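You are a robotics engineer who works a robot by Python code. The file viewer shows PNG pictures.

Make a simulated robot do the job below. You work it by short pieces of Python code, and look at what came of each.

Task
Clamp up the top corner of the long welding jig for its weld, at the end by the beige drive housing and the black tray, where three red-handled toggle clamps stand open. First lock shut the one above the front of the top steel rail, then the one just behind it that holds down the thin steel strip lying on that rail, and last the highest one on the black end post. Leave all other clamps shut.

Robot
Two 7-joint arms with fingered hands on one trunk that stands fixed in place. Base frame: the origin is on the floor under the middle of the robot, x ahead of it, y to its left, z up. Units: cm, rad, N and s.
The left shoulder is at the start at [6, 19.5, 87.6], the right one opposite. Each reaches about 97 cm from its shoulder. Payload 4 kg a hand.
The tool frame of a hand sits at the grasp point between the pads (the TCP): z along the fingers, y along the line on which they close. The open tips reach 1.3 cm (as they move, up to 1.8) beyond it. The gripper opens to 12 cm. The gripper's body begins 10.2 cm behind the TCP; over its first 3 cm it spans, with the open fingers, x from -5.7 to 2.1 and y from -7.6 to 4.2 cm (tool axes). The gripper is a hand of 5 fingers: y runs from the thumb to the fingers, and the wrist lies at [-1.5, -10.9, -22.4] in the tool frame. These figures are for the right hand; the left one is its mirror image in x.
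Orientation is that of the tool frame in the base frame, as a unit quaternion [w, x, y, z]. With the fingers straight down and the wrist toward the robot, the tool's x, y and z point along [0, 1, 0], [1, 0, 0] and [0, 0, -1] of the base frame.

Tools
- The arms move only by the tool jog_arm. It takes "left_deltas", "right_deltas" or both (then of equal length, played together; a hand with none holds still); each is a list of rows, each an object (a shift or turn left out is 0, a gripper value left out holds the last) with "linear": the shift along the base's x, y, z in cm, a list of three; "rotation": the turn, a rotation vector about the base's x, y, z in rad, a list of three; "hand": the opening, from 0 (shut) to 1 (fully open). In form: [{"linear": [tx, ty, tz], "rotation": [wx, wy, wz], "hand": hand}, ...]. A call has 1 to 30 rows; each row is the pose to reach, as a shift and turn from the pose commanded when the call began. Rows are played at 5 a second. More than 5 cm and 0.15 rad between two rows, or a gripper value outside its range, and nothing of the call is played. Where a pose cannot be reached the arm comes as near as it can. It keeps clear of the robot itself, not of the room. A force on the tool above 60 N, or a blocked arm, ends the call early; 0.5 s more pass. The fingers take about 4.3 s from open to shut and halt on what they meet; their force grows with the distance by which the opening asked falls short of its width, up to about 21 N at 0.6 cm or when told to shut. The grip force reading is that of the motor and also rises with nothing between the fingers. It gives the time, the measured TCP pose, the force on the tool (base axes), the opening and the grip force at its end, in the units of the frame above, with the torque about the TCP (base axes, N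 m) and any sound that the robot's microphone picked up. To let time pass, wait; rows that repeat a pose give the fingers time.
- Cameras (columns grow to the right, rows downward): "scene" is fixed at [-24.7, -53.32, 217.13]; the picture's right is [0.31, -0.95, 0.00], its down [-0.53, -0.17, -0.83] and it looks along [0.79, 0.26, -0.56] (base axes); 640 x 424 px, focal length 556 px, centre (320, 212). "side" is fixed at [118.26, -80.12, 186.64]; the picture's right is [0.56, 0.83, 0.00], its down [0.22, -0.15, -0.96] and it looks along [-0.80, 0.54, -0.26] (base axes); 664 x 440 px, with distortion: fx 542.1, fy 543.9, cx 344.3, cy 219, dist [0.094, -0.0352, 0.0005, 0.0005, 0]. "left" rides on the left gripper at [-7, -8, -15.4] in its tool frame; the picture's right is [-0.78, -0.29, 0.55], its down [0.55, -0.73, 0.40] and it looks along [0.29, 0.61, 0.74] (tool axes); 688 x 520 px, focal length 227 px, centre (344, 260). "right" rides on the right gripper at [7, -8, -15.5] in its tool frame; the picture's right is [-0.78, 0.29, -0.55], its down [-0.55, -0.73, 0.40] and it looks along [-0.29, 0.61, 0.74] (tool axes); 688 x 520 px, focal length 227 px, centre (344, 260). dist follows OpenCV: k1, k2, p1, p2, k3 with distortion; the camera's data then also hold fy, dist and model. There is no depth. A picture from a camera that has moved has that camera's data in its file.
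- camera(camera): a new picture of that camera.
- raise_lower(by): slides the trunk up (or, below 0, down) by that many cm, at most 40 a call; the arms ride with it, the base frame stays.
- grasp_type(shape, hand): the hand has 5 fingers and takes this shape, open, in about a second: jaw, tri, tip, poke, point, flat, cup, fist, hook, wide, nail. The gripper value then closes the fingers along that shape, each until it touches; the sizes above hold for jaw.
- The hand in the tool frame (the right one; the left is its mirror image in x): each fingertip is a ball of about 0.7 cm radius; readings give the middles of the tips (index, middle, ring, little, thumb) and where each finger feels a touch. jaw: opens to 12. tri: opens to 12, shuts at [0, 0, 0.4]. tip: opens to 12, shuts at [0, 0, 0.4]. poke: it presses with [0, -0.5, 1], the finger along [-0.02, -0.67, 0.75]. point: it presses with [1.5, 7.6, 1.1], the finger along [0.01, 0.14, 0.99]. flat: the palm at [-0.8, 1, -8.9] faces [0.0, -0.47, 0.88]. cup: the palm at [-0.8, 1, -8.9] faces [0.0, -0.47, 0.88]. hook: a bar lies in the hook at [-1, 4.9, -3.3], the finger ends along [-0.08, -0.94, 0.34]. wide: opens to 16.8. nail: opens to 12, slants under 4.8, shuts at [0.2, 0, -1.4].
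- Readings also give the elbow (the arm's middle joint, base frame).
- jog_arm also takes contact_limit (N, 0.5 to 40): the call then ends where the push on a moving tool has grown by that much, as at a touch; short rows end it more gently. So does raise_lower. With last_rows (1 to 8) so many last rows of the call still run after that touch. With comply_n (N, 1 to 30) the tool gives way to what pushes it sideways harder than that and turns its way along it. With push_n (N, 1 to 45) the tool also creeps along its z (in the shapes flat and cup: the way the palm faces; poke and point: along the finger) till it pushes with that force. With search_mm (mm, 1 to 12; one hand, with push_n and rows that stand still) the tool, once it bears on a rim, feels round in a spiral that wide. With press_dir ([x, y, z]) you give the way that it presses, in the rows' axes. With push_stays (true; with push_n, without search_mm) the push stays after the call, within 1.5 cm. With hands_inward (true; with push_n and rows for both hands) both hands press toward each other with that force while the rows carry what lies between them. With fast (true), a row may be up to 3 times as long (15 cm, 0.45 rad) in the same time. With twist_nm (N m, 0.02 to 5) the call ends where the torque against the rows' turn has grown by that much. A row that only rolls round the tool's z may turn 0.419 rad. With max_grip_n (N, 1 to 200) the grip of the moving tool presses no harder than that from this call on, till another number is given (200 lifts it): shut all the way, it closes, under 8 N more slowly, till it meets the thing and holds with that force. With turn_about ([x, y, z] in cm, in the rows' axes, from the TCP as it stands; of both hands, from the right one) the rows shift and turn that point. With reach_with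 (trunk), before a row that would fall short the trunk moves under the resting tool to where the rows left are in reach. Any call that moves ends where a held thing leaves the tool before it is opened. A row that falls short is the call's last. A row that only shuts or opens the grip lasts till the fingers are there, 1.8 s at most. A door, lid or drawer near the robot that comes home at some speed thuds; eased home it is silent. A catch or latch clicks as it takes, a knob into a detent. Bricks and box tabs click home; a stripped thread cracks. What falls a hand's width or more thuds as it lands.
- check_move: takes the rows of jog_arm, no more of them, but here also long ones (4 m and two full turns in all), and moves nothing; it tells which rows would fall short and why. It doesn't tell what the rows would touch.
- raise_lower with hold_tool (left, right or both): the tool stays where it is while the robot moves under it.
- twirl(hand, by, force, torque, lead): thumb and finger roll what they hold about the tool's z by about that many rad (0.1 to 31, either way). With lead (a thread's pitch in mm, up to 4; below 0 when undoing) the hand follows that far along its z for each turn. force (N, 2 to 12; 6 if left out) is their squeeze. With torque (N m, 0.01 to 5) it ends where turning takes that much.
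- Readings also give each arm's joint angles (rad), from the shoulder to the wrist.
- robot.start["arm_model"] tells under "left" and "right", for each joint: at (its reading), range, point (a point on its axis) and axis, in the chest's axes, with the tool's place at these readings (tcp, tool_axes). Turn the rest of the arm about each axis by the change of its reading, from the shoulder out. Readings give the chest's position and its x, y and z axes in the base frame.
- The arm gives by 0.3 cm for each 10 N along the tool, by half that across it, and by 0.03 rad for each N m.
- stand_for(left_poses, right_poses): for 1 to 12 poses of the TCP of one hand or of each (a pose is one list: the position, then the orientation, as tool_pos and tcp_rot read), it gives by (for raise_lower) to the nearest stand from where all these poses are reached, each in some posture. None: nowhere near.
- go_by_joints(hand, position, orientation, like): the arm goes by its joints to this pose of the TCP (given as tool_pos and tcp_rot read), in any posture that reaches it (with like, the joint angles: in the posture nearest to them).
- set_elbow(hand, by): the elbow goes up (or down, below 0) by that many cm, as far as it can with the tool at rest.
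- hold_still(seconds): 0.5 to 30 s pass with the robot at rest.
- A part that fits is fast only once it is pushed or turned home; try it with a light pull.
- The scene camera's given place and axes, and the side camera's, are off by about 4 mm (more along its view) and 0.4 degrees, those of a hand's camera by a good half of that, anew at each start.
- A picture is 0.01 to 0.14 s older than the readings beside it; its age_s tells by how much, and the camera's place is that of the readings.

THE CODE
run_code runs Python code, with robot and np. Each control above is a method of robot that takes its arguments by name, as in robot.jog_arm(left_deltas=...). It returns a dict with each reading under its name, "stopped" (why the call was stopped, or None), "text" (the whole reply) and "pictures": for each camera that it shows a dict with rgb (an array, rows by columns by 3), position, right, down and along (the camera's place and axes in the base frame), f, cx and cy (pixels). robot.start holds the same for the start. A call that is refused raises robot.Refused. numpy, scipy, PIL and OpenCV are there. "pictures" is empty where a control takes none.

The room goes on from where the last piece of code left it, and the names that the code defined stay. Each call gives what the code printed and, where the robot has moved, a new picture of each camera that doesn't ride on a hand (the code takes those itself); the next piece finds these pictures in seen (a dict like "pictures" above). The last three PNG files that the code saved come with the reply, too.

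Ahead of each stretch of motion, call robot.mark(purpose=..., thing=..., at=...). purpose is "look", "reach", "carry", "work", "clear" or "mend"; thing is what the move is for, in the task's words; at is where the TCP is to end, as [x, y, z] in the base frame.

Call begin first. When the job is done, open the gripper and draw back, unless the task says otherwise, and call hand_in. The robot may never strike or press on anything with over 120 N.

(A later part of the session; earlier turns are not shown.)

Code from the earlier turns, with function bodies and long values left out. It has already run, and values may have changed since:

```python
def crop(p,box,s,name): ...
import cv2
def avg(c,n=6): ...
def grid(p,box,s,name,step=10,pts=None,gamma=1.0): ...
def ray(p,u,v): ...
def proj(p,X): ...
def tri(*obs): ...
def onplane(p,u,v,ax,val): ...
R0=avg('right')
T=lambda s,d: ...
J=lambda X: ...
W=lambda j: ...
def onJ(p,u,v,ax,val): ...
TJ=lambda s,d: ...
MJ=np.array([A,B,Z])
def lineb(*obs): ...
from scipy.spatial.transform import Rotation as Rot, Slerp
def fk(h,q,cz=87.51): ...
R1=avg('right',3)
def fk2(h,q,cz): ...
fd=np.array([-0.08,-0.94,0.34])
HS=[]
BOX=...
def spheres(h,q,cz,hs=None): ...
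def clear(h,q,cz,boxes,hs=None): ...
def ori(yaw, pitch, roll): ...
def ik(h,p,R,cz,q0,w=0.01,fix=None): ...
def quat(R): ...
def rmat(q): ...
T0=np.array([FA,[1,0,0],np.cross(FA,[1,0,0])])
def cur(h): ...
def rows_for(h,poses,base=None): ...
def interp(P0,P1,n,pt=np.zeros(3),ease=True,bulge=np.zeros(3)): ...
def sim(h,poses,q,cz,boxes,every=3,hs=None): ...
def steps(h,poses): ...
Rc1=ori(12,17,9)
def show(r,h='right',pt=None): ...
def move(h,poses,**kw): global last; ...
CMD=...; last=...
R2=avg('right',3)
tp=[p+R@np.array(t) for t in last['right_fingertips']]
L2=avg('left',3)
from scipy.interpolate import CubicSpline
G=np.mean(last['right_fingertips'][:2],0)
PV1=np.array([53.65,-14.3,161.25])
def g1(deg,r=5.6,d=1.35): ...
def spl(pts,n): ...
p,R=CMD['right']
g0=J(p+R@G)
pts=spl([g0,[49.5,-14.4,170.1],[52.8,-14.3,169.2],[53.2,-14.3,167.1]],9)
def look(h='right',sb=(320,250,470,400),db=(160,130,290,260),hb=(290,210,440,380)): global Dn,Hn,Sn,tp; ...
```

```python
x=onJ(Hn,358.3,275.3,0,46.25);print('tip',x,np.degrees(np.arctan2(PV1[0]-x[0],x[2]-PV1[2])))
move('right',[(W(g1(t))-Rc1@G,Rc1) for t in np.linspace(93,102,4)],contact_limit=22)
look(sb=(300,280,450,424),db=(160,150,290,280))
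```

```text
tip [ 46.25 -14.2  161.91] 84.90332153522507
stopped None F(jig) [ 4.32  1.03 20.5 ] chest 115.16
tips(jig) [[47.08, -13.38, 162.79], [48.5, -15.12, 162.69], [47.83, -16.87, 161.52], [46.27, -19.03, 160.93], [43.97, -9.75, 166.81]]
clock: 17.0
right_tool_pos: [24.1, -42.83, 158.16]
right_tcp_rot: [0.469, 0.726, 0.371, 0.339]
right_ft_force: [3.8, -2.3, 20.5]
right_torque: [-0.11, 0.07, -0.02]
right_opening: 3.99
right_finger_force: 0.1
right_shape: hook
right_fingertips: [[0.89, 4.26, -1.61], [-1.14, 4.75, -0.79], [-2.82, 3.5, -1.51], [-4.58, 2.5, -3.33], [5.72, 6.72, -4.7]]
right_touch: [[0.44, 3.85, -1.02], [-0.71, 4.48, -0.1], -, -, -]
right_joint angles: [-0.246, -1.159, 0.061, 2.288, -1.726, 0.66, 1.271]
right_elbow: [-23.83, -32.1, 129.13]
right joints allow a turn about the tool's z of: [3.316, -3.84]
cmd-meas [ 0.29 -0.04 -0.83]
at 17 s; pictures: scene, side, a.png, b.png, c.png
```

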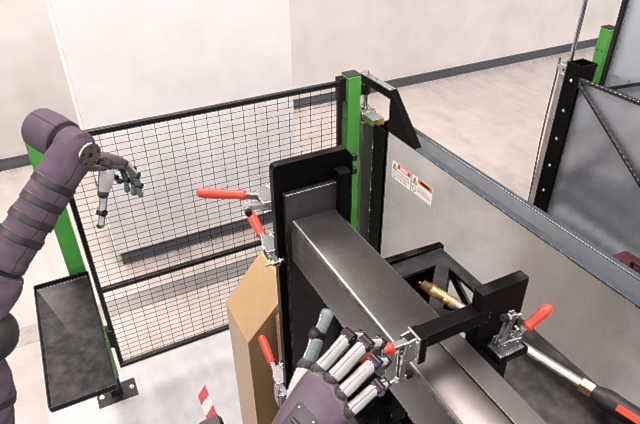

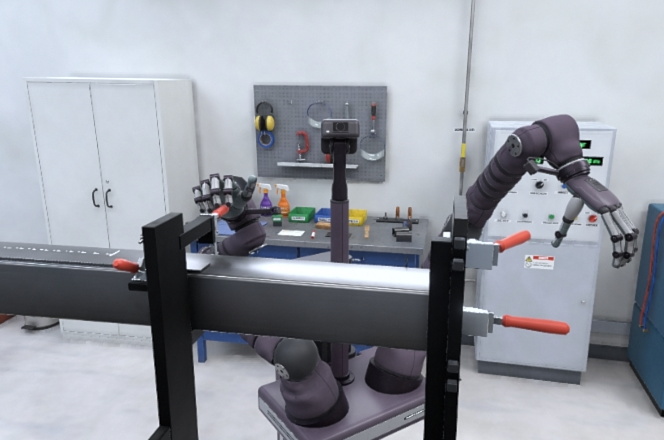

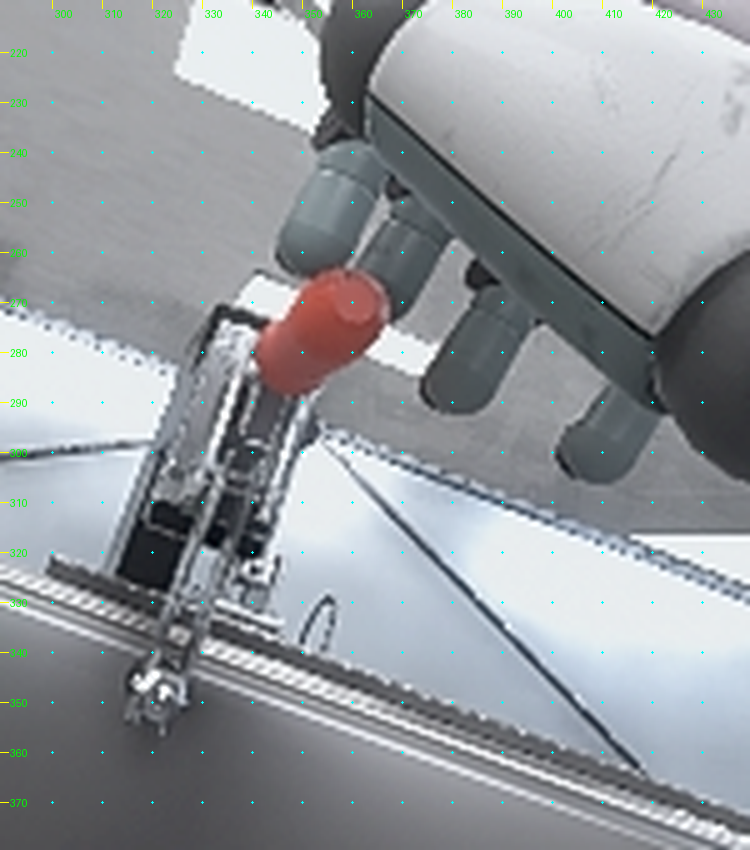

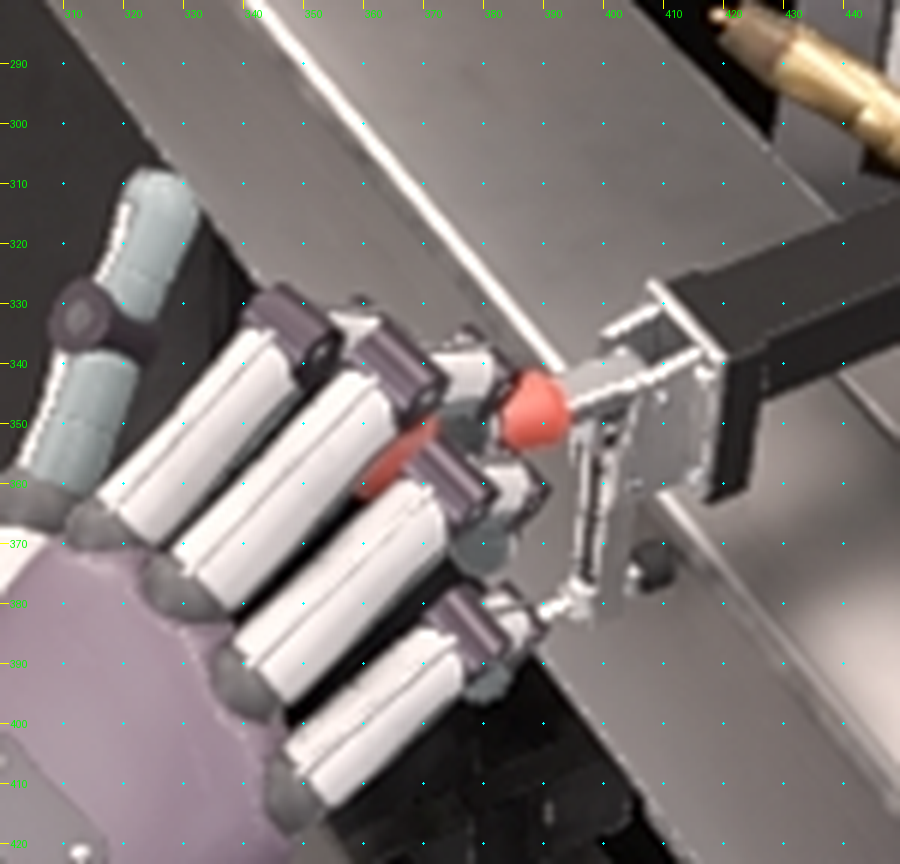

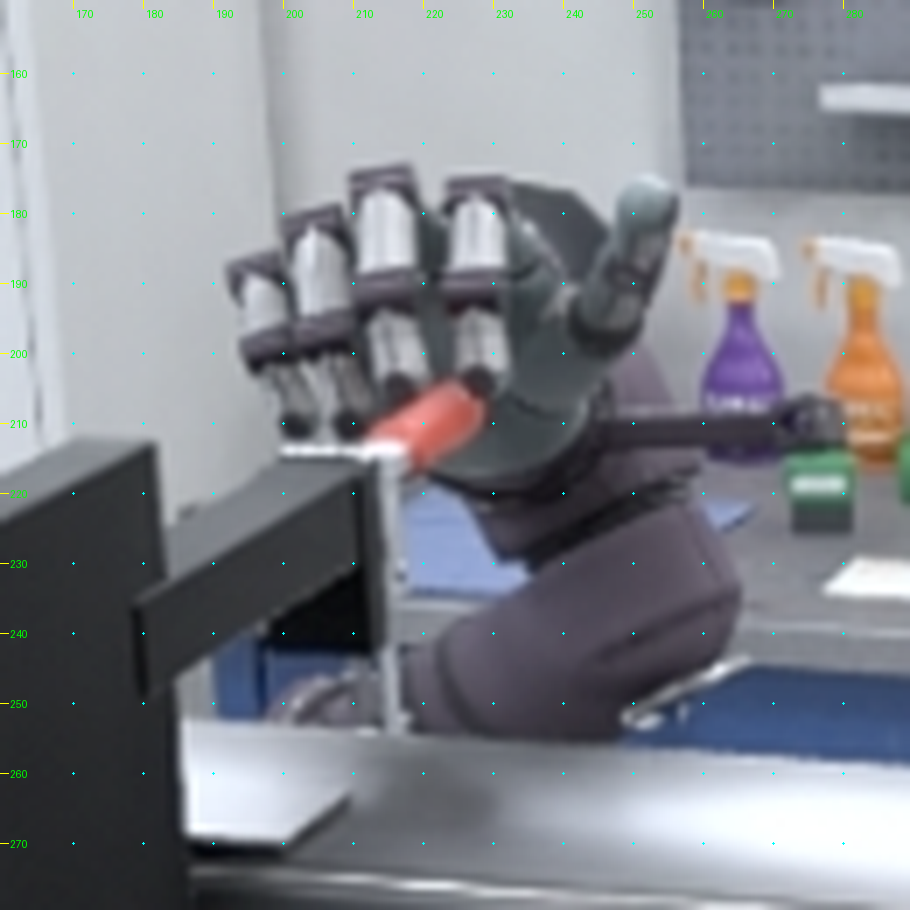

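```python
H1=avg('right',6);S3=avg('scene',6)
print(J(H1['position']))
t_=onJ(H1,361.2,269.5,0,46.25);b_=onJ(H1,347.5,281.5,0,50.9);print(t_,b_,np.degrees(np.arctan2(b_[0]-t_[0],t_[2]-b_[2])))
print('ref',onJ(R0,252,488.8,1,-14.3),onJ(R0,268.5,475,1,-14.3),onJ(R0,282.5,458,1,-13),onJ(R0,303,442,1,-13))
def redaxis(p,box):
    a=p['rgb'].astype(float)[box[1]:box[3],box[0]:box[2]];m=(a[...,0]-a[...,1])/(a[...,0]+a[...,1]+1);m=np.clip((m-.05)/.15,0,1)
    yy,xx=np.mgrid[box[1]:box[3],box[0]:box[2]];c=np.array([(m*xx).sum(),(m*yy).sum()])/m.sum()
    X=np.stack([xx-c[0],yy-c[1]],-1).reshape(-1,2);C=(X*m.reshape(-1,1)).T@X/m.sum();w,v=np.linalg.eigh(C);d=v[:,1]*np.sqrt(3*w[1]);return c-d,c+d
for im in (R0,R1):
    e=redaxis(im,(245,465,275,495));x0,x1=[onJ(im,*u,1,-14.3) for u in e];print(e,x0,x1,np.degrees(np.arctan((x1[2]-x0[2])/(x1[0]-x0[0]))))
grid(H1,(305,250,385,365),10,'a.png',gamma=.8)
grid(S3,(355,320,435,400),13,'b.png',gamma=.8)
grid(H1,(0,0,688,520),2,'c.png',step=40,gamma=.8)
```

```text
[ 28.79 -11.04 156.74]
[ 46.25 -14.31 161.84] [ 50.9  -14.27 161.49] 85.69553103949208
ref [ 46.83 -14.3   59.62] [ 51.4  -14.3   59.03] [ 55.95 -13.    58.89] [ 62.9  -13.    58.44]
(array([269.38, 474.17]), array([251.36, 488.72])) [ 51.67 -14.3   58.95] [ 46.74 -14.3   59.34] -4.523106665899426
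(array([269.47, 473.67]), array([251.6 , 488.11])) [ 51.7  -14.3   58.92] [ 46.79 -14.3   59.32] -4.657395424332635
at 17 s; pictures: a.png, b.png, c.png
```

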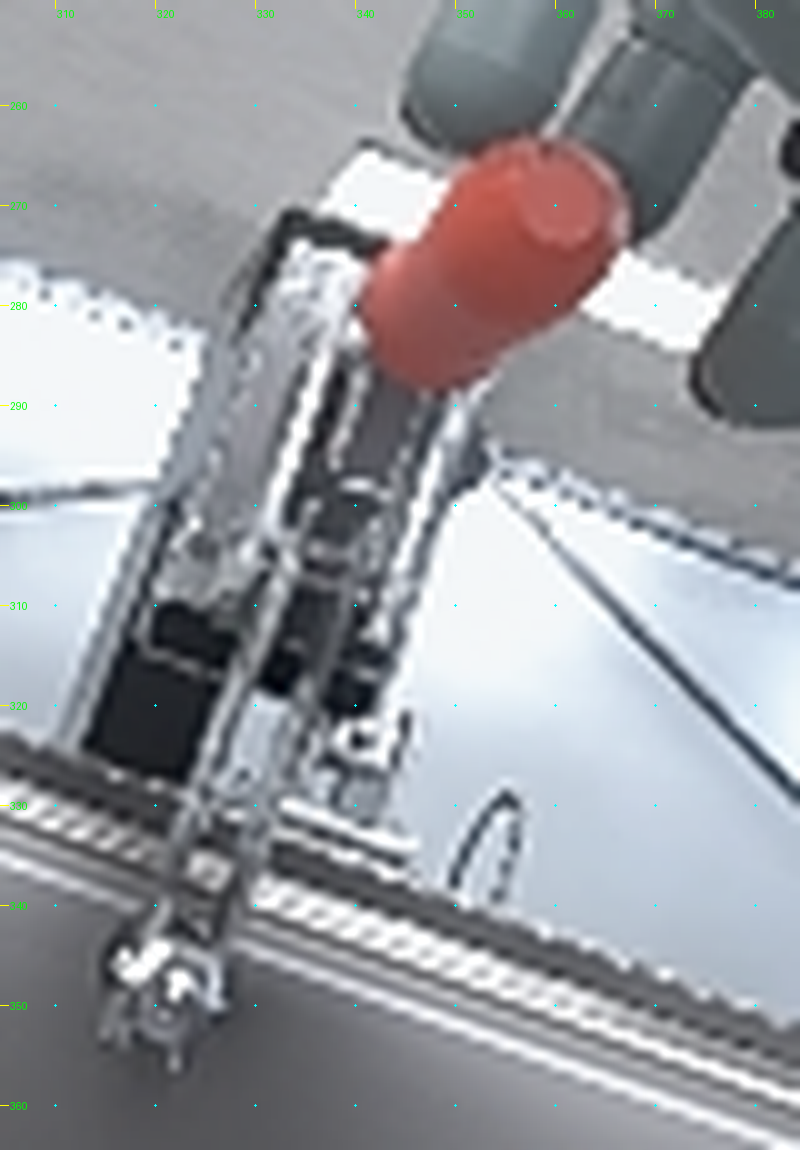

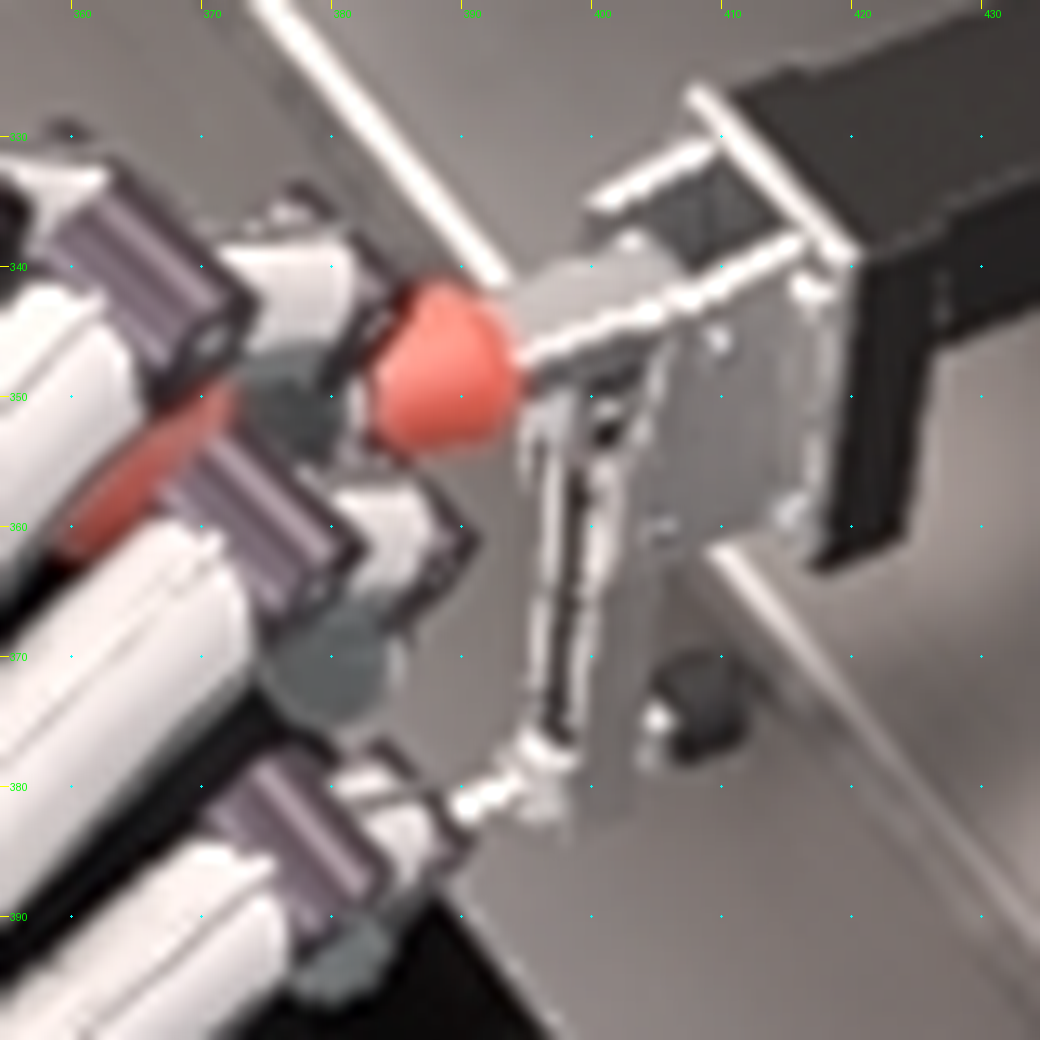

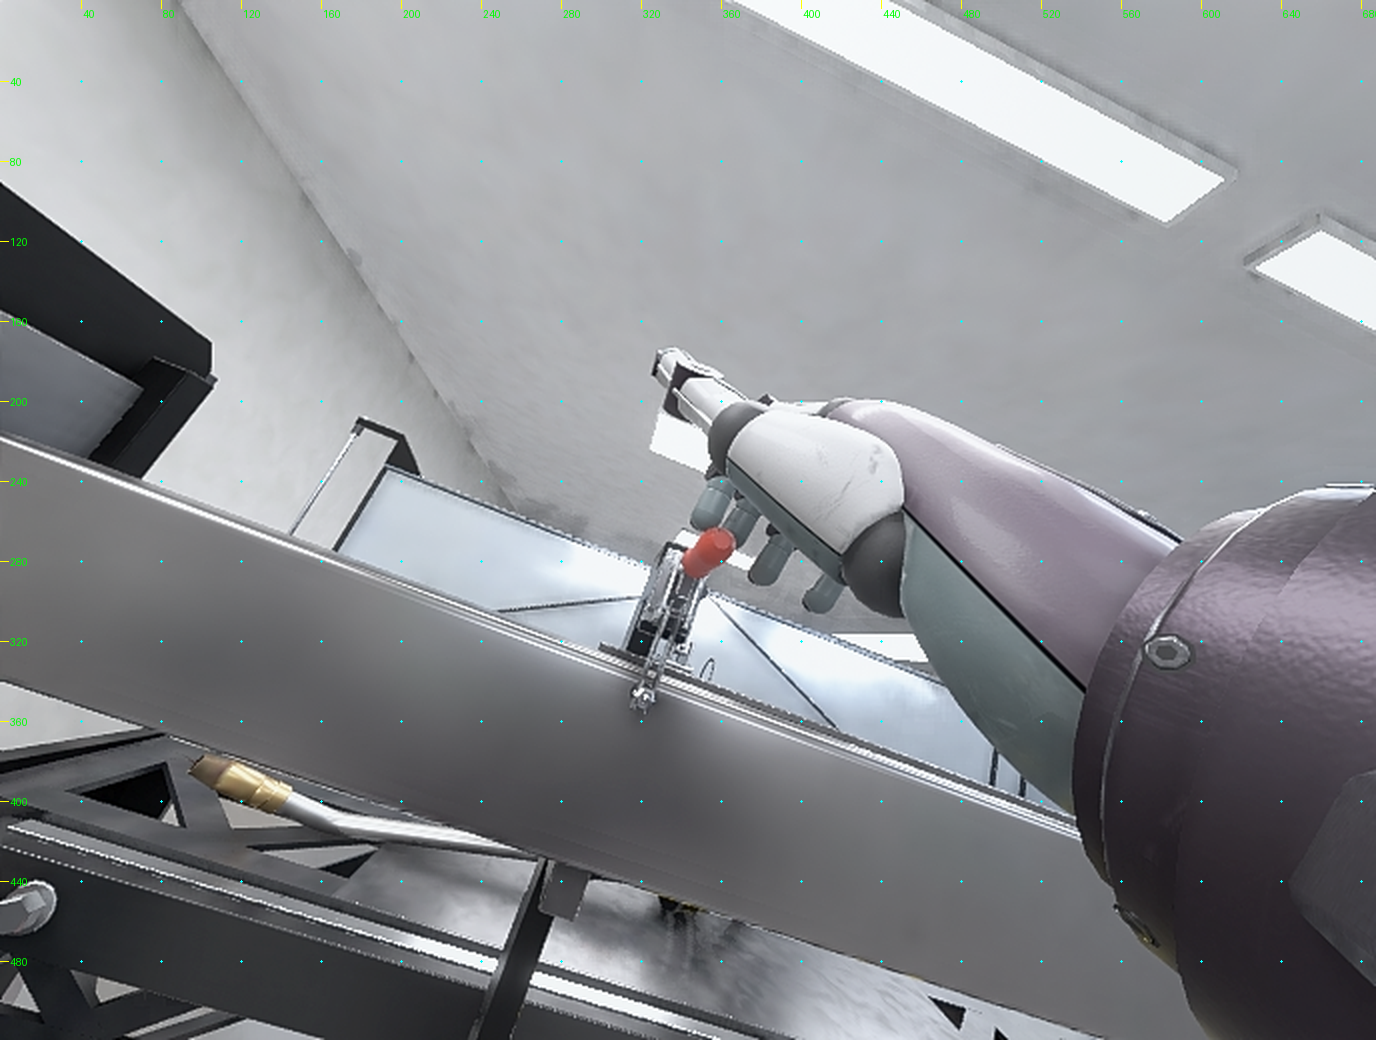

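```python
p,R=CMD['right']
move('right',[(p+W([0.1*k,0,-0.25*k]),R) for k in (1,2,3)],contact_limit=16)
S4=avg('scene',6);H2=avg('right',3);D4=avg('side',4)
grid(H2,(305,250,385,365),10,'a.png',gamma=.8)
grid(S4,(355,320,435,400),13,'b.png',gamma=.8)
grid(R0,(235,405,345,500),10,'c.png',gamma=.6,pts=[W([a,-13,58.9]) for a in range(56,68,2)]+[W([a,-14.3,59.1]) for a in range(45,55,2)])
```

```text
stopped stopped in row 3 (right hand): the force on the tool changed by as much as was asked; the commanded pose now lies on the row's line, as far along as the tool got F(jig) [12.75  3.31 27.2 ] chest 115.09
tips(jig) [[47.12, -13.63, 162.91], [48.49, -14.96, 163.01], [48.1, -16.84, 162.32], [46.57, -19.01, 161.73], [44.15, -9.7, 167.51]]
clock: 18.3
right_tool_pos: [24.31, -43.03, 158.93]
right_tcp_rot: [0.473, 0.722, 0.375, 0.339]
right_ft_force: [11.4, -6.6, 27.2]
right_torque: [-0.1, 0.32, -0.03]
right_opening: 3.99
right_finger_force: 0.1
right_shape: hook
right_fingertips: [[0.58, 3.59, -1.67], [-1.03, 4.21, -0.85], [-2.82, 3.5, -1.51], [-4.58, 2.5, -3.33], [5.72, 6.72, -4.7]]
right_touch: [[0.26, 3.02, -1.09], [-0.58, 3.72, -0.08], -, -, -]
right_joint angles: [-0.246, -1.147, 0.063, 2.269, -1.724, 0.651, 1.258]
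right_elbow: [-23.61, -32.71, 129.58]
right joints allow a turn about the tool's z of: [3.316, -3.665]
stopped in row 3 (right hand): the force on the tool changed by as much as was asked; the commanded pose now lies on the row's line, as far along as the tool got
cmd-meas [0. 0. 0.]
at 18 s; pictures: scene, side, a.png, b.png, c.png
```

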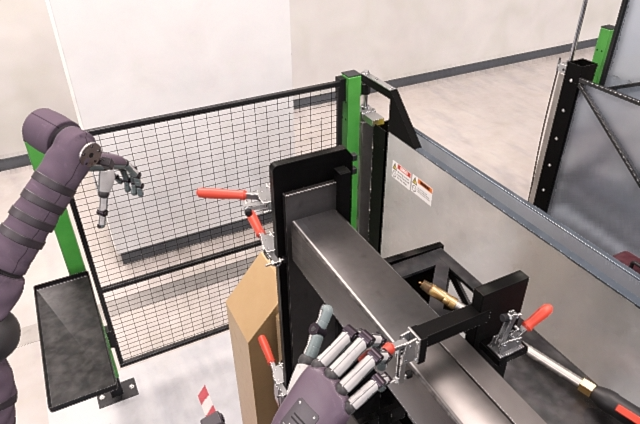

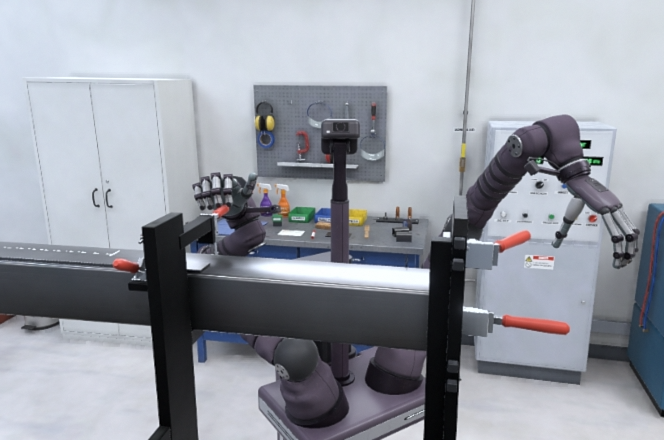

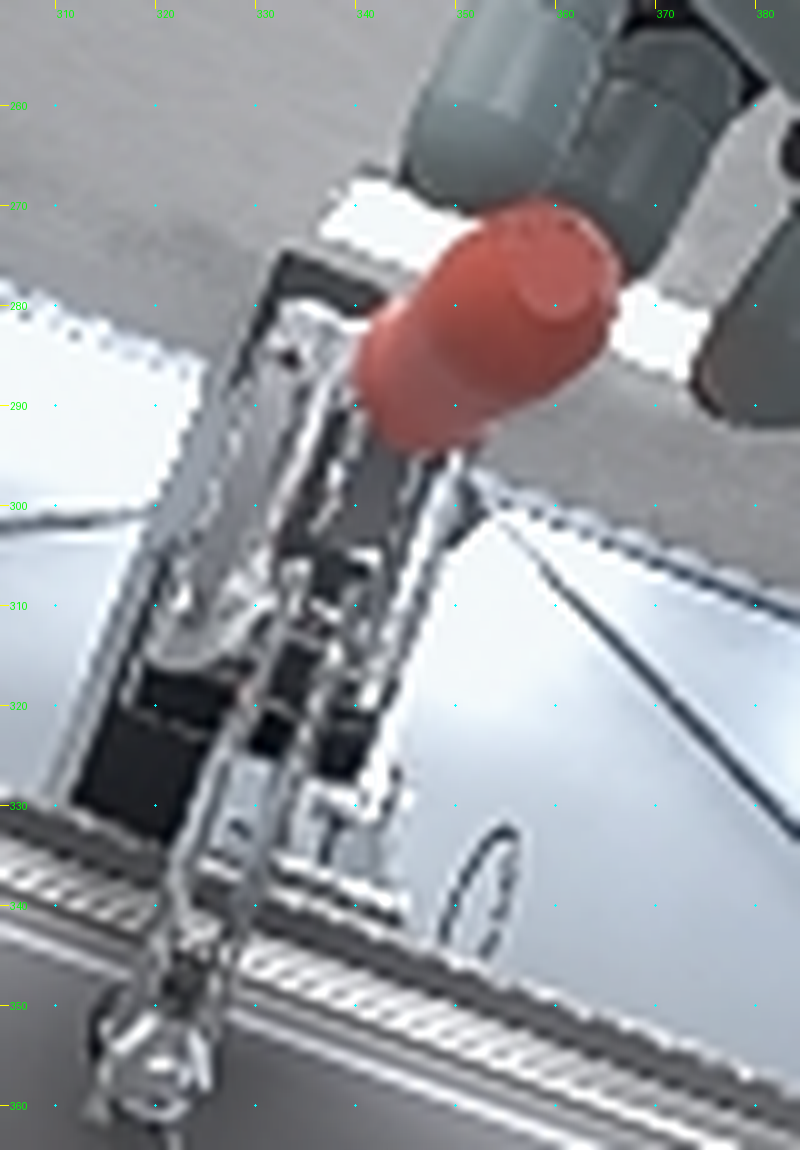

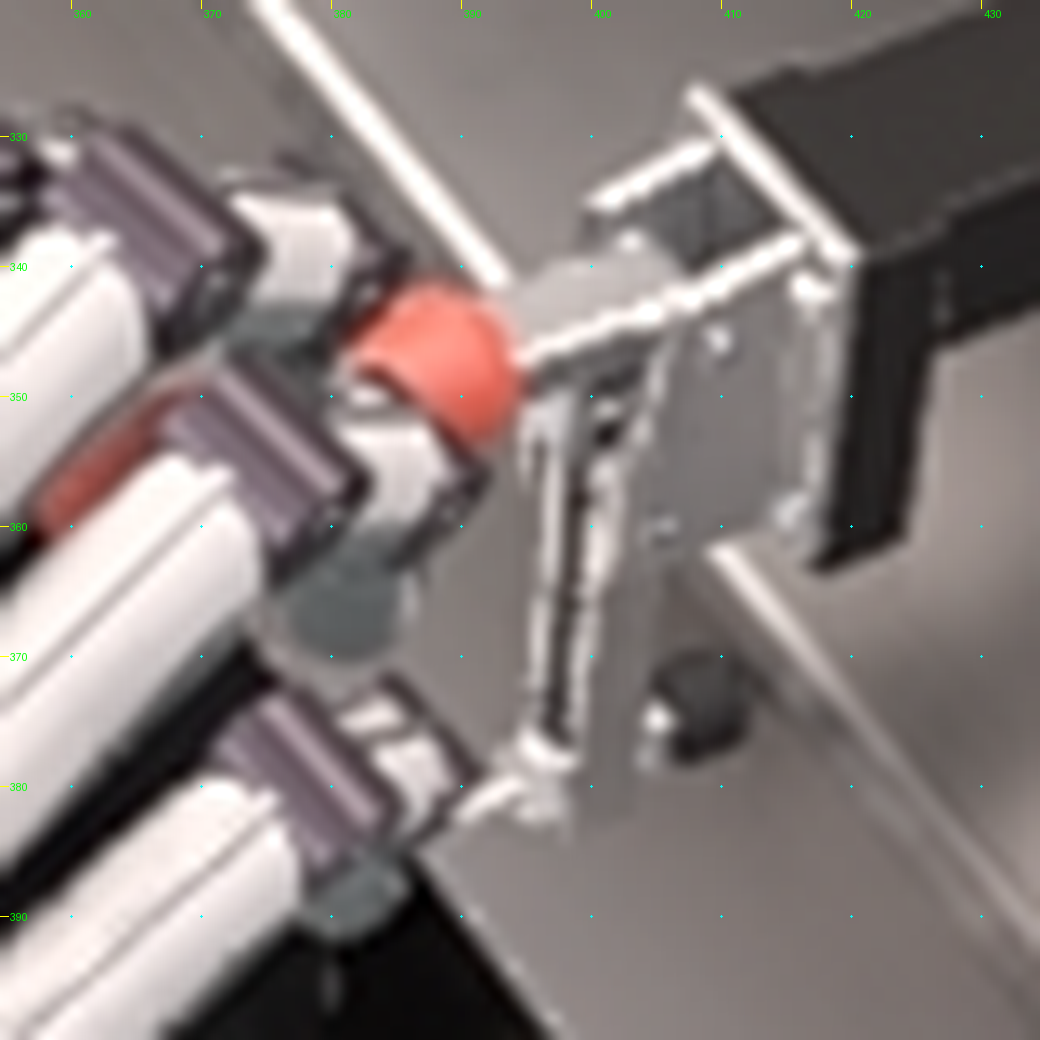

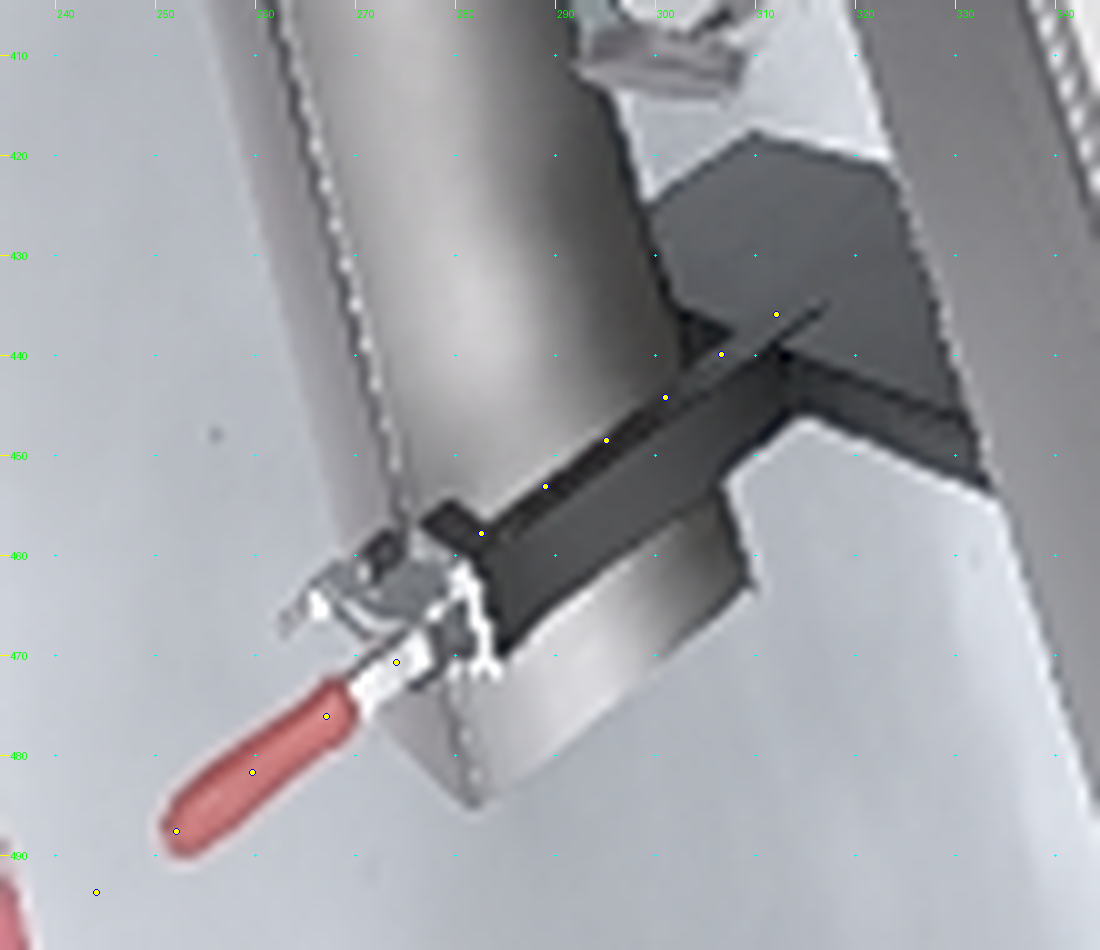

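```python
def shift(a,b,box):
    A_=cv2.cvtColor(a['rgb'],cv2.COLOR_RGB2GRAY).astype(np.float32);B_=cv2.cvtColor(b['rgb'],cv2.COLOR_RGB2GRAY).astype(np.float32)
    T_=A_[box[1]:box[3],box[0]:box[2]];M=np.array([[1,0,box[0]],[0,1,box[1]]],np.float32)
    cc,M=cv2.findTransformECC(T_,B_,M,cv2.MOTION_TRANSLATION,(3,100,1e-6),None,1);return round(cc,3),M[:,2]-box[:2]
print('handle steel shift 20->27N',shift(S3,S4,(388,339,404,349)))
TIPS=np.array([[0.64,3.76,-1.63],[-1.02,4.2,-0.88],[-2.82,3.5,-1.51],[-4.58,2.5,-3.33],[5.72,6.72,-4.7]])
HSf=[]
for i,t in enumerate(TIPS[:4]):
    dip=t-2.1*fd; pip=dip+np.array([0,1.0,-2.7]); mcp=np.array([t[0]+(0.7 if i==0 else 0),3.4 if i<3 else 2.5,-7.4 if i<3 else -7.8])
    for p in [t,(t+dip)/2,dip,(dip+pip)/2,pip,(pip+mcp)/2,mcp]: HSf.append((p,0.75))
HS=HSf+HS[28:]
BOX.update({'post':([65,-15.3,0],[73.5,-13.3,165.5]),'bar':([54.7,-15.7,158],[67,-12.9,162.6]),'mount2':([66,-19.4,155],[71.8,-15.3,156.3]),'base2':([66.5,-18.6,156],[71.2,-17,158.6])})
C1S={'c1':([46,-15.1,160.5],[55,-13.5,162.6]),'c1arm':([50,-15.1,153],[55,-13.5,161])}
PV2=np.array([69.95,-17.8,157.4])
def g2(deg,r=5.7,d=1.35,off=0.45):
    t=np.radians(deg);u=np.array([np.cos(t),0,np.sin(t)]);n=np.array([np.sin(t),0,-np.cos(t)])
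    return PV2+r*u+d*n+[0,off,0]
def segd(x,a,b):
    s=np.clip((x-a)@(b-a)/((b-a)@(b-a)),0,1);return np.linalg.norm(x-a-s*(b-a))
qn=np.array([-0.5,-0.4,-0.5,1.1,-0.5,0.9,1.3])
for ypr in [(28,-18,60),(28,-18,72),(22,-18,65),(30,-15,65)]:
    R=ori(*ypr);print(ypr,'fd',J(R@fd))
    for t in [22,28,57,86]:
        p=W(g2(t))-R@TIPS[0];tt=np.radians(max(t,28));u=np.array([np.cos(tt),0,np.sin(tt)])
        ds=[segd(MJ@(p+R@c),PV2,PV2+6.8*u)-rr-.68 for c,rr in HS]
        al=np.radians(np.interp(t,[28,57,86],[100,40,0]));ap=np.array([67.6,-17.8,157.8])
        da=min(segd(MJ@(p+R@c),ap,ap+5.3*np.array([-np.cos(al),0,np.sin(al)]))-rr-1.5 for c,rr in HS)
        q,e=ik('right',p,R,115.1,qn,w=.05)
        print(' ',t,np.array([min(ds[7*i:7*i+7]) for i in range(4)]),'arm',round(da,1),q,round(e,2),clear('right',q,115.1,{**BOX,**C1S}))
```

```text
handle steel shift 20->27N (0.996, array([-0.01,  0.03]))
(28, -18, 60) fd [-0.77  0.48 -0.43]
  22 [0.49 2.31 3.23 4.11] arm -0.4 [-0.64 -0.46 -0.63  1.17 -0.58  0.96  0.87] 0.0 {'hand': (1.1, 'rail'), 'wrist': (2.1, 'rail'), 'wrist6': (5.2, 'bar'), 'fore': (5.0, 'rail'), 'elbow': (23.8, 'rail')}
  28 [-0.1   1.72  2.67  3.66] arm -0.2 [-0.65 -0.44 -0.63  1.14 -0.58  0.98  0.87] 0.0 {'hand': (1.7, 'rail'), 'wrist': (2.7, 'rail'), 'wrist6': (5.4, 'bar'), 'fore': (5.4, 'bar'), 'elbow': (23.6, 'rail')}
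  57 [-0.01  1.4   1.67  2.5 ] arm 3.7 [-0.65 -0.41 -0.6   1.05 -0.58  1.05  0.87] 0.0 {'hand': (1.4, 'post'), 'wrist': (5.3, 'rail'), 'wrist6': (6.8, 'c1'), 'fore': (6.4, 'c1'), 'elbow': (23.2, 'c1arm')}
  86 [-0.01  0.7   0.48  2.04] arm 2.2 [-0.57 -0.43 -0.48  1.06 -0.6   1.1   0.9 ] 0.0 {'hand': (0.8, 'base2'), 'wrist': (6.8, 'rail'), 'wrist6': (7.6, 'c1'), 'fore': (6.9, 'c1'), 'elbow': (24.3, 'c1arm')}
(28, -18, 72) fd [-0.76  0.59 -0.26]
  22 [0.56 2.33 3.11 3.72] arm 0.0 [-0.58 -0.45 -0.61  1.19 -0.53  0.94  1.06] 0.0 {'hand': (0.5, 'rail'), 'wrist': (1.8, 'rail'), 'wrist6': (4.9, 'bar'), 'fore': (4.9, 'bar'), 'elbow': (24.5, 'rail')}
  28 [-0.01  1.74  2.54  3.23] arm 0.2 [-0.58 -0.44 -0.61  1.16 -0.53  0.95  1.06] 0.0 {'hand': (1.1, 'rail'), 'wrist': (2.4, 'rail'), 'wrist6': (5.2, 'bar'), 'fore': (5.2, 'bar'), 'elbow': (24.3, 'rail')}
  57 [-0.01  1.31  1.27  1.66] arm 2.8 [-0.58 -0.41 -0.57  1.08 -0.53  1.03  1.07] 0.0 {'hand': (0.8, 'mount2'), 'wrist': (4.9, 'rail'), 'wrist6': (6.5, 'c1'), 'fore': (6.1, 'c1'), 'elbow': (23.7, 'c1arm')}
  86 [-0.01  0.54 -0.18  1.32] arm 1.1 [-0.51 -0.43 -0.46  1.09 -0.56  1.07  1.1 ] 0.0 {'hand': (0.4, 'base2'), 'wrist': (6.5, 'rail'), 'wrist6': (7.3, 'c1'), 'fore': (6.6, 'c1'), 'elbow': (24.8, 'c1')}
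(22, -18, 65) fd [-0.71  0.61 -0.36]
  22 [0.53 2.3  3.1  3.69] arm -0.9 [-0.45 -0.44 -0.53  1.28 -0.62  0.86  1.08] 0.0 {'hand': (0.8, 'rail'), 'wrist': (2.0, 'rail'), 'wrist6': (2.6, 'c1'), 'fore': (2.6, 'c1'), 'elbow': (25.4, 'c1')}
  28 [-0.05  1.71  2.53  3.22] arm -0.8 [-0.46 -0.43 -0.53  1.25 -0.62  0.88  1.08] 0.0 {'hand': (1.2, 'mount2'), 'wrist': (2.6, 'rail'), 'wrist6': (2.9, 'c1'), 'fore': (2.9, 'c1'), 'elbow': (25.1, 'c1')}
  57 [-0.01  1.33  1.36  1.82] arm 2.9 [-0.46 -0.41 -0.48  1.17 -0.63  0.96  1.08] 0.0 {'hand': (1.1, 'mount2'), 'wrist': (5.1, 'rail'), 'wrist6': (4.2, 'c1'), 'fore': (3.9, 'c1'), 'elbow': (24.5, 'c1')}
  86 [-0.01  0.59  0.06  1.58] arm 1.4 [-0.41 -0.43 -0.38  1.18 -0.66  1.01  1.12] 0.0 {'hand': (0.6, 'base2'), 'wrist': (6.4, 'bar'), 'wrist6': (5.1, 'c1'), 'fore': (4.6, 'c1'), 'elbow': (25.5, 'c1')}
(30, -15, 65) fd [-0.77  0.52 -0.38]
  22 [0.53 2.35 3.3  4.19] arm 0.2 [-0.64 -0.5  -0.63  1.21 -0.56  0.9   0.92] 0.0 {'hand': (0.2, 'rail'), 'wrist': (1.0, 'rail'), 'wrist6': (4.5, 'rail'), 'fore': (4.2, 'rail'), 'elbow': (24.2, 'rail')}
  28 [-0.05  1.76  2.73  3.71] arm 0.2 [-0.65 -0.49 -0.63  1.19 -0.56  0.92  0.92] 0.0 {'hand': (0.8, 'rail'), 'wrist': (1.6, 'rail'), 'wrist6': (5.1, 'rail'), 'fore': (4.6, 'rail'), 'elbow': (24.0, 'rail')}
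  57 [-0.01  1.43  1.66  2.32] arm 3.5 [-0.64 -0.46 -0.59  1.11 -0.55  0.99  0.92] 0.0 {'hand': (1.3, 'mount2'), 'wrist': (4.2, 'rail'), 'wrist6': (7.0, 'c1'), 'fore': (6.9, 'c1'), 'elbow': (23.9, 'rail')}
  86 [-0.01  0.72  0.31  1.68] arm 1.8 [-0.57 -0.47 -0.48  1.12 -0.57  1.03  0.95] 0.0 {'hand': (0.6, 'base2'), 'wrist': (5.7, 'rail'), 'wrist6': (7.6, 'c1'), 'fore': (7.3, 'c1'), 'elbow': (25.2, 'rail')}
at 18 s; pictures: none, as the robot has not moved
```

```python
Y0=np.array([36,-19,68.]);Y1=np.array([27,-13,62.])
def pose2(t,**k):
    s=np.clip((t-28)/58,0,1);R=ori(*(Y0+(Y1-Y0)*s));return W(g2(t,**k))-R@TIPS[0],R
for t in [20,28,35,45,57,70,86,94]:
    p,R=pose2(t);tt=np.radians(np.clip(t,28,86));u=np.array([np.cos(tt),0,np.sin(tt)])
    ds=[segd(MJ@(p+R@c),PV2,PV2+6.8*u)-rr-.68 for c,rr in HS]
    al=np.radians(np.interp(t,[28,57,86],[100,40,0]));ap=np.array([67.6,-17.8,157.8])
    da=min(segd(MJ@(p+R@c),ap,ap+5.3*np.array([-np.cos(al),0,np.sin(al)]))-rr-1.5 for c,rr in HS)
    q,e=ik('right',p,R,115.1,qn,w=.05)
    print(' ',t,np.array([min(ds[7*i:7*i+7]) for i in range(4)]),'arm',round(da,1),q,round(e,2),clear('right',q,115.1,{**BOX,**C1S}))
p,R=cur('right');x0=J(p+R@TIPS[0]);e=Rot.from_matrix(MJ@R@T0.T).as_euler('ZYX',degrees=True)*[1,-1,1];print(x0,e)
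way=[[*x0,*e],[47.6,-14.3,166.5,13,15,12],[56,-20.5,169,23,-1,36],[68,-23.5,166,32,-14,59],[76.3,-21.8,160,35.5,-18.5,67],[77,-20,158.4,*Y0]]
pts=spl(way,22);path=[(W(x[:3])-ori(*x[3:])@TIPS[0],ori(*x[3:])) for x in pts]
C2O={'c2arm':([66.3,-18.6,156],[70.5,-17,163.8])}
print(steps('right',path))
sim('right',path,np.array(last['right_joint angles']),115.1,{**BOX,**C1S,**C2O},1)
print(robot.check_move(right_deltas=rows_for('right',path+[pose2(t) for t in (20,40,60,86)]))['text'])
```

```text
20 [0.75 2.53 3.42 4.32] arm 0.9 [-0.86 -0.47 -0.75  1.01 -0.54  1.12  0.86] 0.0 {'hand': (1.2, 'rail'), 'wrist': (2.0, 'rail'), 'wrist6': (6.1, 'rail'), 'fore': (4.3, 'rail'), 'elbow': (21.0, 'rail')}
  28 [-0.01  1.75  2.66  3.69] arm 1.0 [-0.89 -0.46 -0.76  0.97 -0.54  1.14  0.86] 0.0 {'hand': (1.8, 'rail'), 'wrist': (2.8, 'rail'), 'wrist6': (7.0, 'rail'), 'fore': (4.8, 'rail'), 'elbow': (20.6, 'rail')}
  35 [-0.01  1.7   2.46  3.38] arm 1.2 [-0.85 -0.45 -0.73  0.98 -0.54  1.12  0.86] 0.0 {'hand': (1.7, 'mount2'), 'wrist': (3.3, 'rail'), 'wrist6': (7.3, 'rail'), 'fore': (5.4, 'rail'), 'elbow': (21.0, 'rail')}
  45 [-0.01  1.6   2.12  2.91] arm 2.2 [-0.79 -0.44 -0.69  1.01 -0.54  1.09  0.87] 0.0 {'hand': (1.4, 'mount2'), 'wrist': (3.9, 'rail'), 'wrist6': (7.9, 'rail'), 'fore': (6.3, 'rail'), 'elbow': (21.8, 'rail')}
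  57 [-0.01  1.42  1.66  2.39] arm 3.6 [-0.7  -0.44 -0.62  1.05 -0.54  1.05  0.89] 0.0 {'hand': (1.4, 'mount2'), 'wrist': (4.5, 'rail'), 'wrist6': (7.8, 'c1'), 'fore': (7.4, 'rail'), 'elbow': (23.0, 'rail')}
  70 [-0.01  1.17  1.11  1.94] arm 2.8 [-0.6  -0.46 -0.54  1.12 -0.57  1.    0.92] 0.0 {'hand': (1.2, 'base2'), 'wrist': (5.0, 'rail'), 'wrist6': (7.1, 'c1'), 'fore': (6.9, 'c1'), 'elbow': (24.5, 'rail')}
  86 [-0.01  0.8   0.45  1.73] arm 1.9 [-0.5  -0.5  -0.43  1.22 -0.62  0.93  0.98] 0.0 {'hand': (0.7, 'base2'), 'wrist': (5.2, 'rail'), 'wrist6': (6.1, 'c1'), 'fore': (6.1, 'c1'), 'elbow': (26.6, 'rail')}
  94 [-0.72 -0.01 -0.1   1.83] arm 1.6 [-0.48 -0.51 -0.4   1.23 -0.63  0.94  0.99] 0.0 {'hand': (0.8, 'base2'), 'wrist': (5.4, 'rail'), 'wrist6': (6.1, 'c1'), 'fore': (6.1, 'c1'), 'elbow': (27.1, 'rail')}
[ 47.2  -13.57 163.06] [12.5  17.9   8.14]
(np.float64(2.157993392869166), 0.11653359779154505)
0 [-0.24 -1.11  0.08  2.22 -1.68  0.67  1.23] 0.0 [  6.16 -39.37 130.55] {'hand': (0.8, 'c1')}
1 [-0.24 -1.09  0.1   2.17 -1.62  0.69  1.2 ] 0.0 [  6.61 -39.1  131.38] {'hand': (1.9, 'c1')}
2 [-0.26 -1.06  0.11  2.11 -1.54  0.71  1.15] 0.0 [  7.44 -38.99 132.11] {'hand': (2.9, 'c1')}
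3 [-0.29 -1.02  0.1   2.03 -1.45  0.75  1.1 ] 0.0 [  8.79 -39.06 132.77] {'hand': (3.8, 'c1')}
4 [-0.34 -0.98  0.09  1.94 -1.35  0.81  1.04] 0.0 [ 10.59 -39.17 133.4 ] {'hand': (4.7, 'c1')}
5 [-0.39 -0.94  0.07  1.83 -1.26  0.87  0.98] 0.0 [ 12.64 -39.16 134.1 ] {'hand': (5.5, 'c1')}
6 [-0.45 -0.89  0.04  1.7  -1.17  0.94  0.94] 0.0 [ 14.77 -38.93 134.91] {'hand': (6.0, 'bar')}
7 [-0.5  -0.84 -0.    1.57 -1.1   1.02  0.91] 0.0 [ 16.86 -38.43 135.84] {'hand': (6.8, 'bar')}
8 [-0.55 -0.79 -0.05  1.45 -1.04  1.09  0.89] 0.0 [ 18.83 -37.69 136.83] {'hand': (7.4, 'bar')}
9 [-0.61 -0.74 -0.09  1.32 -0.99  1.15  0.87] 0.0 [ 20.68 -36.77 137.82] {'hand': (7.2, 'c2arm')}
10 [-0.66 -0.68 -0.15  1.21 -0.95  1.21  0.86] 0.0 [ 22.46 -35.73 138.73] {'hand': (6.1, 'c2arm')}
11 [-0.72 -0.64 -0.22  1.1  -0.92  1.26  0.86] 0.0 [ 24.17 -34.61 139.53] {'hand': (5.2, 'c2arm')}
12 [-0.79 -0.59 -0.29  1.   -0.9   1.3   0.85] 0.0 [ 25.84 -33.47 140.17] {'hand': (4.8, 'c2arm')}
13 [-0.87 -0.56 -0.37  0.91 -0.88  1.33  0.84] 0.0 [ 27.47 -32.38 140.6 ] {'hand': (4.6, 'c2arm')}
14 [-0.95 -0.53 -0.46  0.84 -0.88  1.35  0.84] 0.0 [ 29.04 -31.42 140.8 ] {'hand': (4.3, 'c2arm')}
15 [-1.04 -0.52 -0.54  0.78 -0.88  1.36  0.83] 0.0 [ 30.5  -30.65 140.77] {'hand': (4.1, 'c2arm'), 'wrist': (7.0, 'rail')}
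16 [-1.12 -0.51 -0.62  0.75 -0.88  1.37  0.83] 0.0 [ 31.74 -30.12 140.55] {'hand': (4.5, 'c2arm'), 'wrist': (6.0, 'rail'), 'fore': (6.9, 'rail')}
17 [-1.17 -0.52 -0.67  0.74 -0.89  1.36  0.83] 0.0 [ 32.67 -29.89 140.21] {'hand': (3.9, 'rail'), 'wrist': (5.0, 'rail'), 'fore': (5.3, 'rail')}
18 [-1.2  -0.53 -0.71  0.76 -0.89  1.35  0.85] 0.0 [ 33.23 -29.97 139.81] {'hand': (3.2, 'rail'), 'wrist': (4.1, 'rail'), 'fore': (4.1, 'rail')}
19 [-1.2  -0.55 -0.72  0.8  -0.88  1.32  0.86] 0.0 [ 33.37 -30.33 139.41] {'hand': (2.8, 'rail'), 'wrist': (3.4, 'rail'), 'wrist6': (7.3, 'rail'), 'fore': (3.3, 'rail')}
20 [-1.18 -0.56 -0.72  0.85 -0.87  1.3   0.89] 0.0 [ 33.2  -30.85 139.07] {'hand': (2.5, 'rail'), 'wrist': (2.8, 'rail'), 'wrist6': (6.6, 'rail'), 'fore': (2.9, 'rail')}
21 [-1.16 -0.57 -0.71  0.91 -0.87  1.27  0.91] 0.0 [ 32.9  -31.39 138.78] {'hand': (2.2, 'rail'), 'wrist': (2.3, 'rail'), 'wrist6': (6.0, 'rail'), 'fore': (2.5, 'rail')}
every row is in reach
right fingertips at the last pose, as now bent (base frame): [[38.5, -62.4, 162.0], [38.9, -63.4, 160.3], [37.5, -63.6, 158.9], [35.0, -64.0, 158.0], [39.1, -64.2, 168.4]]
at 18 s; pictures: scene, side
```

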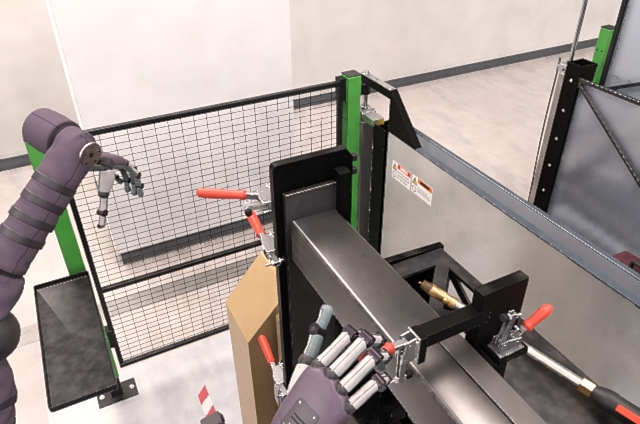

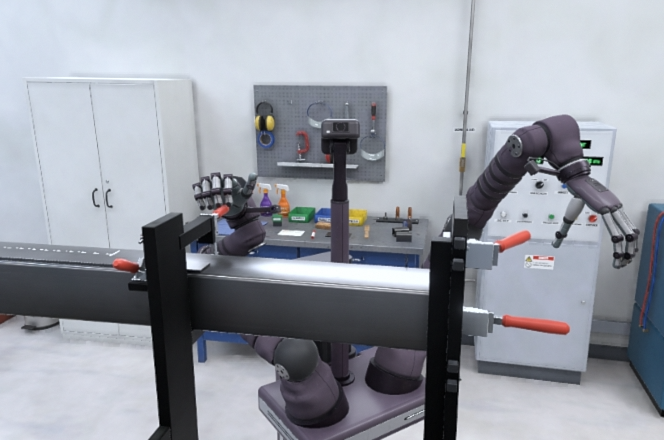

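```python
CMD['right']=(W(g1(102)+[0.1,0,-0.2])-Rc1@G,Rc1)
robot.mark(purpose='reach',thing='red handle of the toggle clamp that holds down the thin steel strip',at=[float(x) for x in pose2(22)[0]])
move('right',path[:16])
CMD['right']=cur('right')
print(clear('right',np.array(last['right_joint angles']),last['chest position'][2],{**BOX,**C1S,**C2O}))
look(sb=(340,240,640,424),db=(40,160,260,330),hb=(180,160,480,420))
```

```text
stopped None F(jig) [ 0.21 -0.21  0.1 ] chest 115.17
tips(jig) [[71.21, -23.2, 165.14], [71.82, -23.46, 163.19], [71.14, -24.87, 161.85], [69.75, -27.07, 161.05], [72.99, -23.79, 171.28]]
clock: 23.0
right_tool_pos: [33.44, -63.04, 162.9]
right_tcp_rot: [-0.067, 0.814, 0.286, 0.502]
right_ft_force: [0.0, -0.3, 0.1]
right_torque: [-0.02, 0.04, 0.02]
right_opening: 4.0
right_finger_force: 0.2
right_shape: hook
right_fingertips: [[0.85, 3.8, -1.71], [-0.97, 4.09, -0.81], [-2.82, 3.5, -1.51], [-4.58, 2.5, -3.33], [5.72, 6.72, -4.7]]
right_joint angles: [-1.014, -0.445, -0.593, 0.681, -0.782, 1.389, 0.78]
right_elbow: [1.36, -41.62, 142.09]
right joints allow a turn about the tool's z of: [0.175, -0.873]
cmd-meas [ 0.39 -0.06 -1.04]
{'hand': (4.2, 'c2arm'), 'wrist': (8.3, 'rail'), 'wrist6': (13.4, 'rail'), 'fore': (10.2, 'rail'), 'elbow': (19.5, 'rail')}
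at 23 s; pictures: scene, side, a.png, b.png, c.png
```

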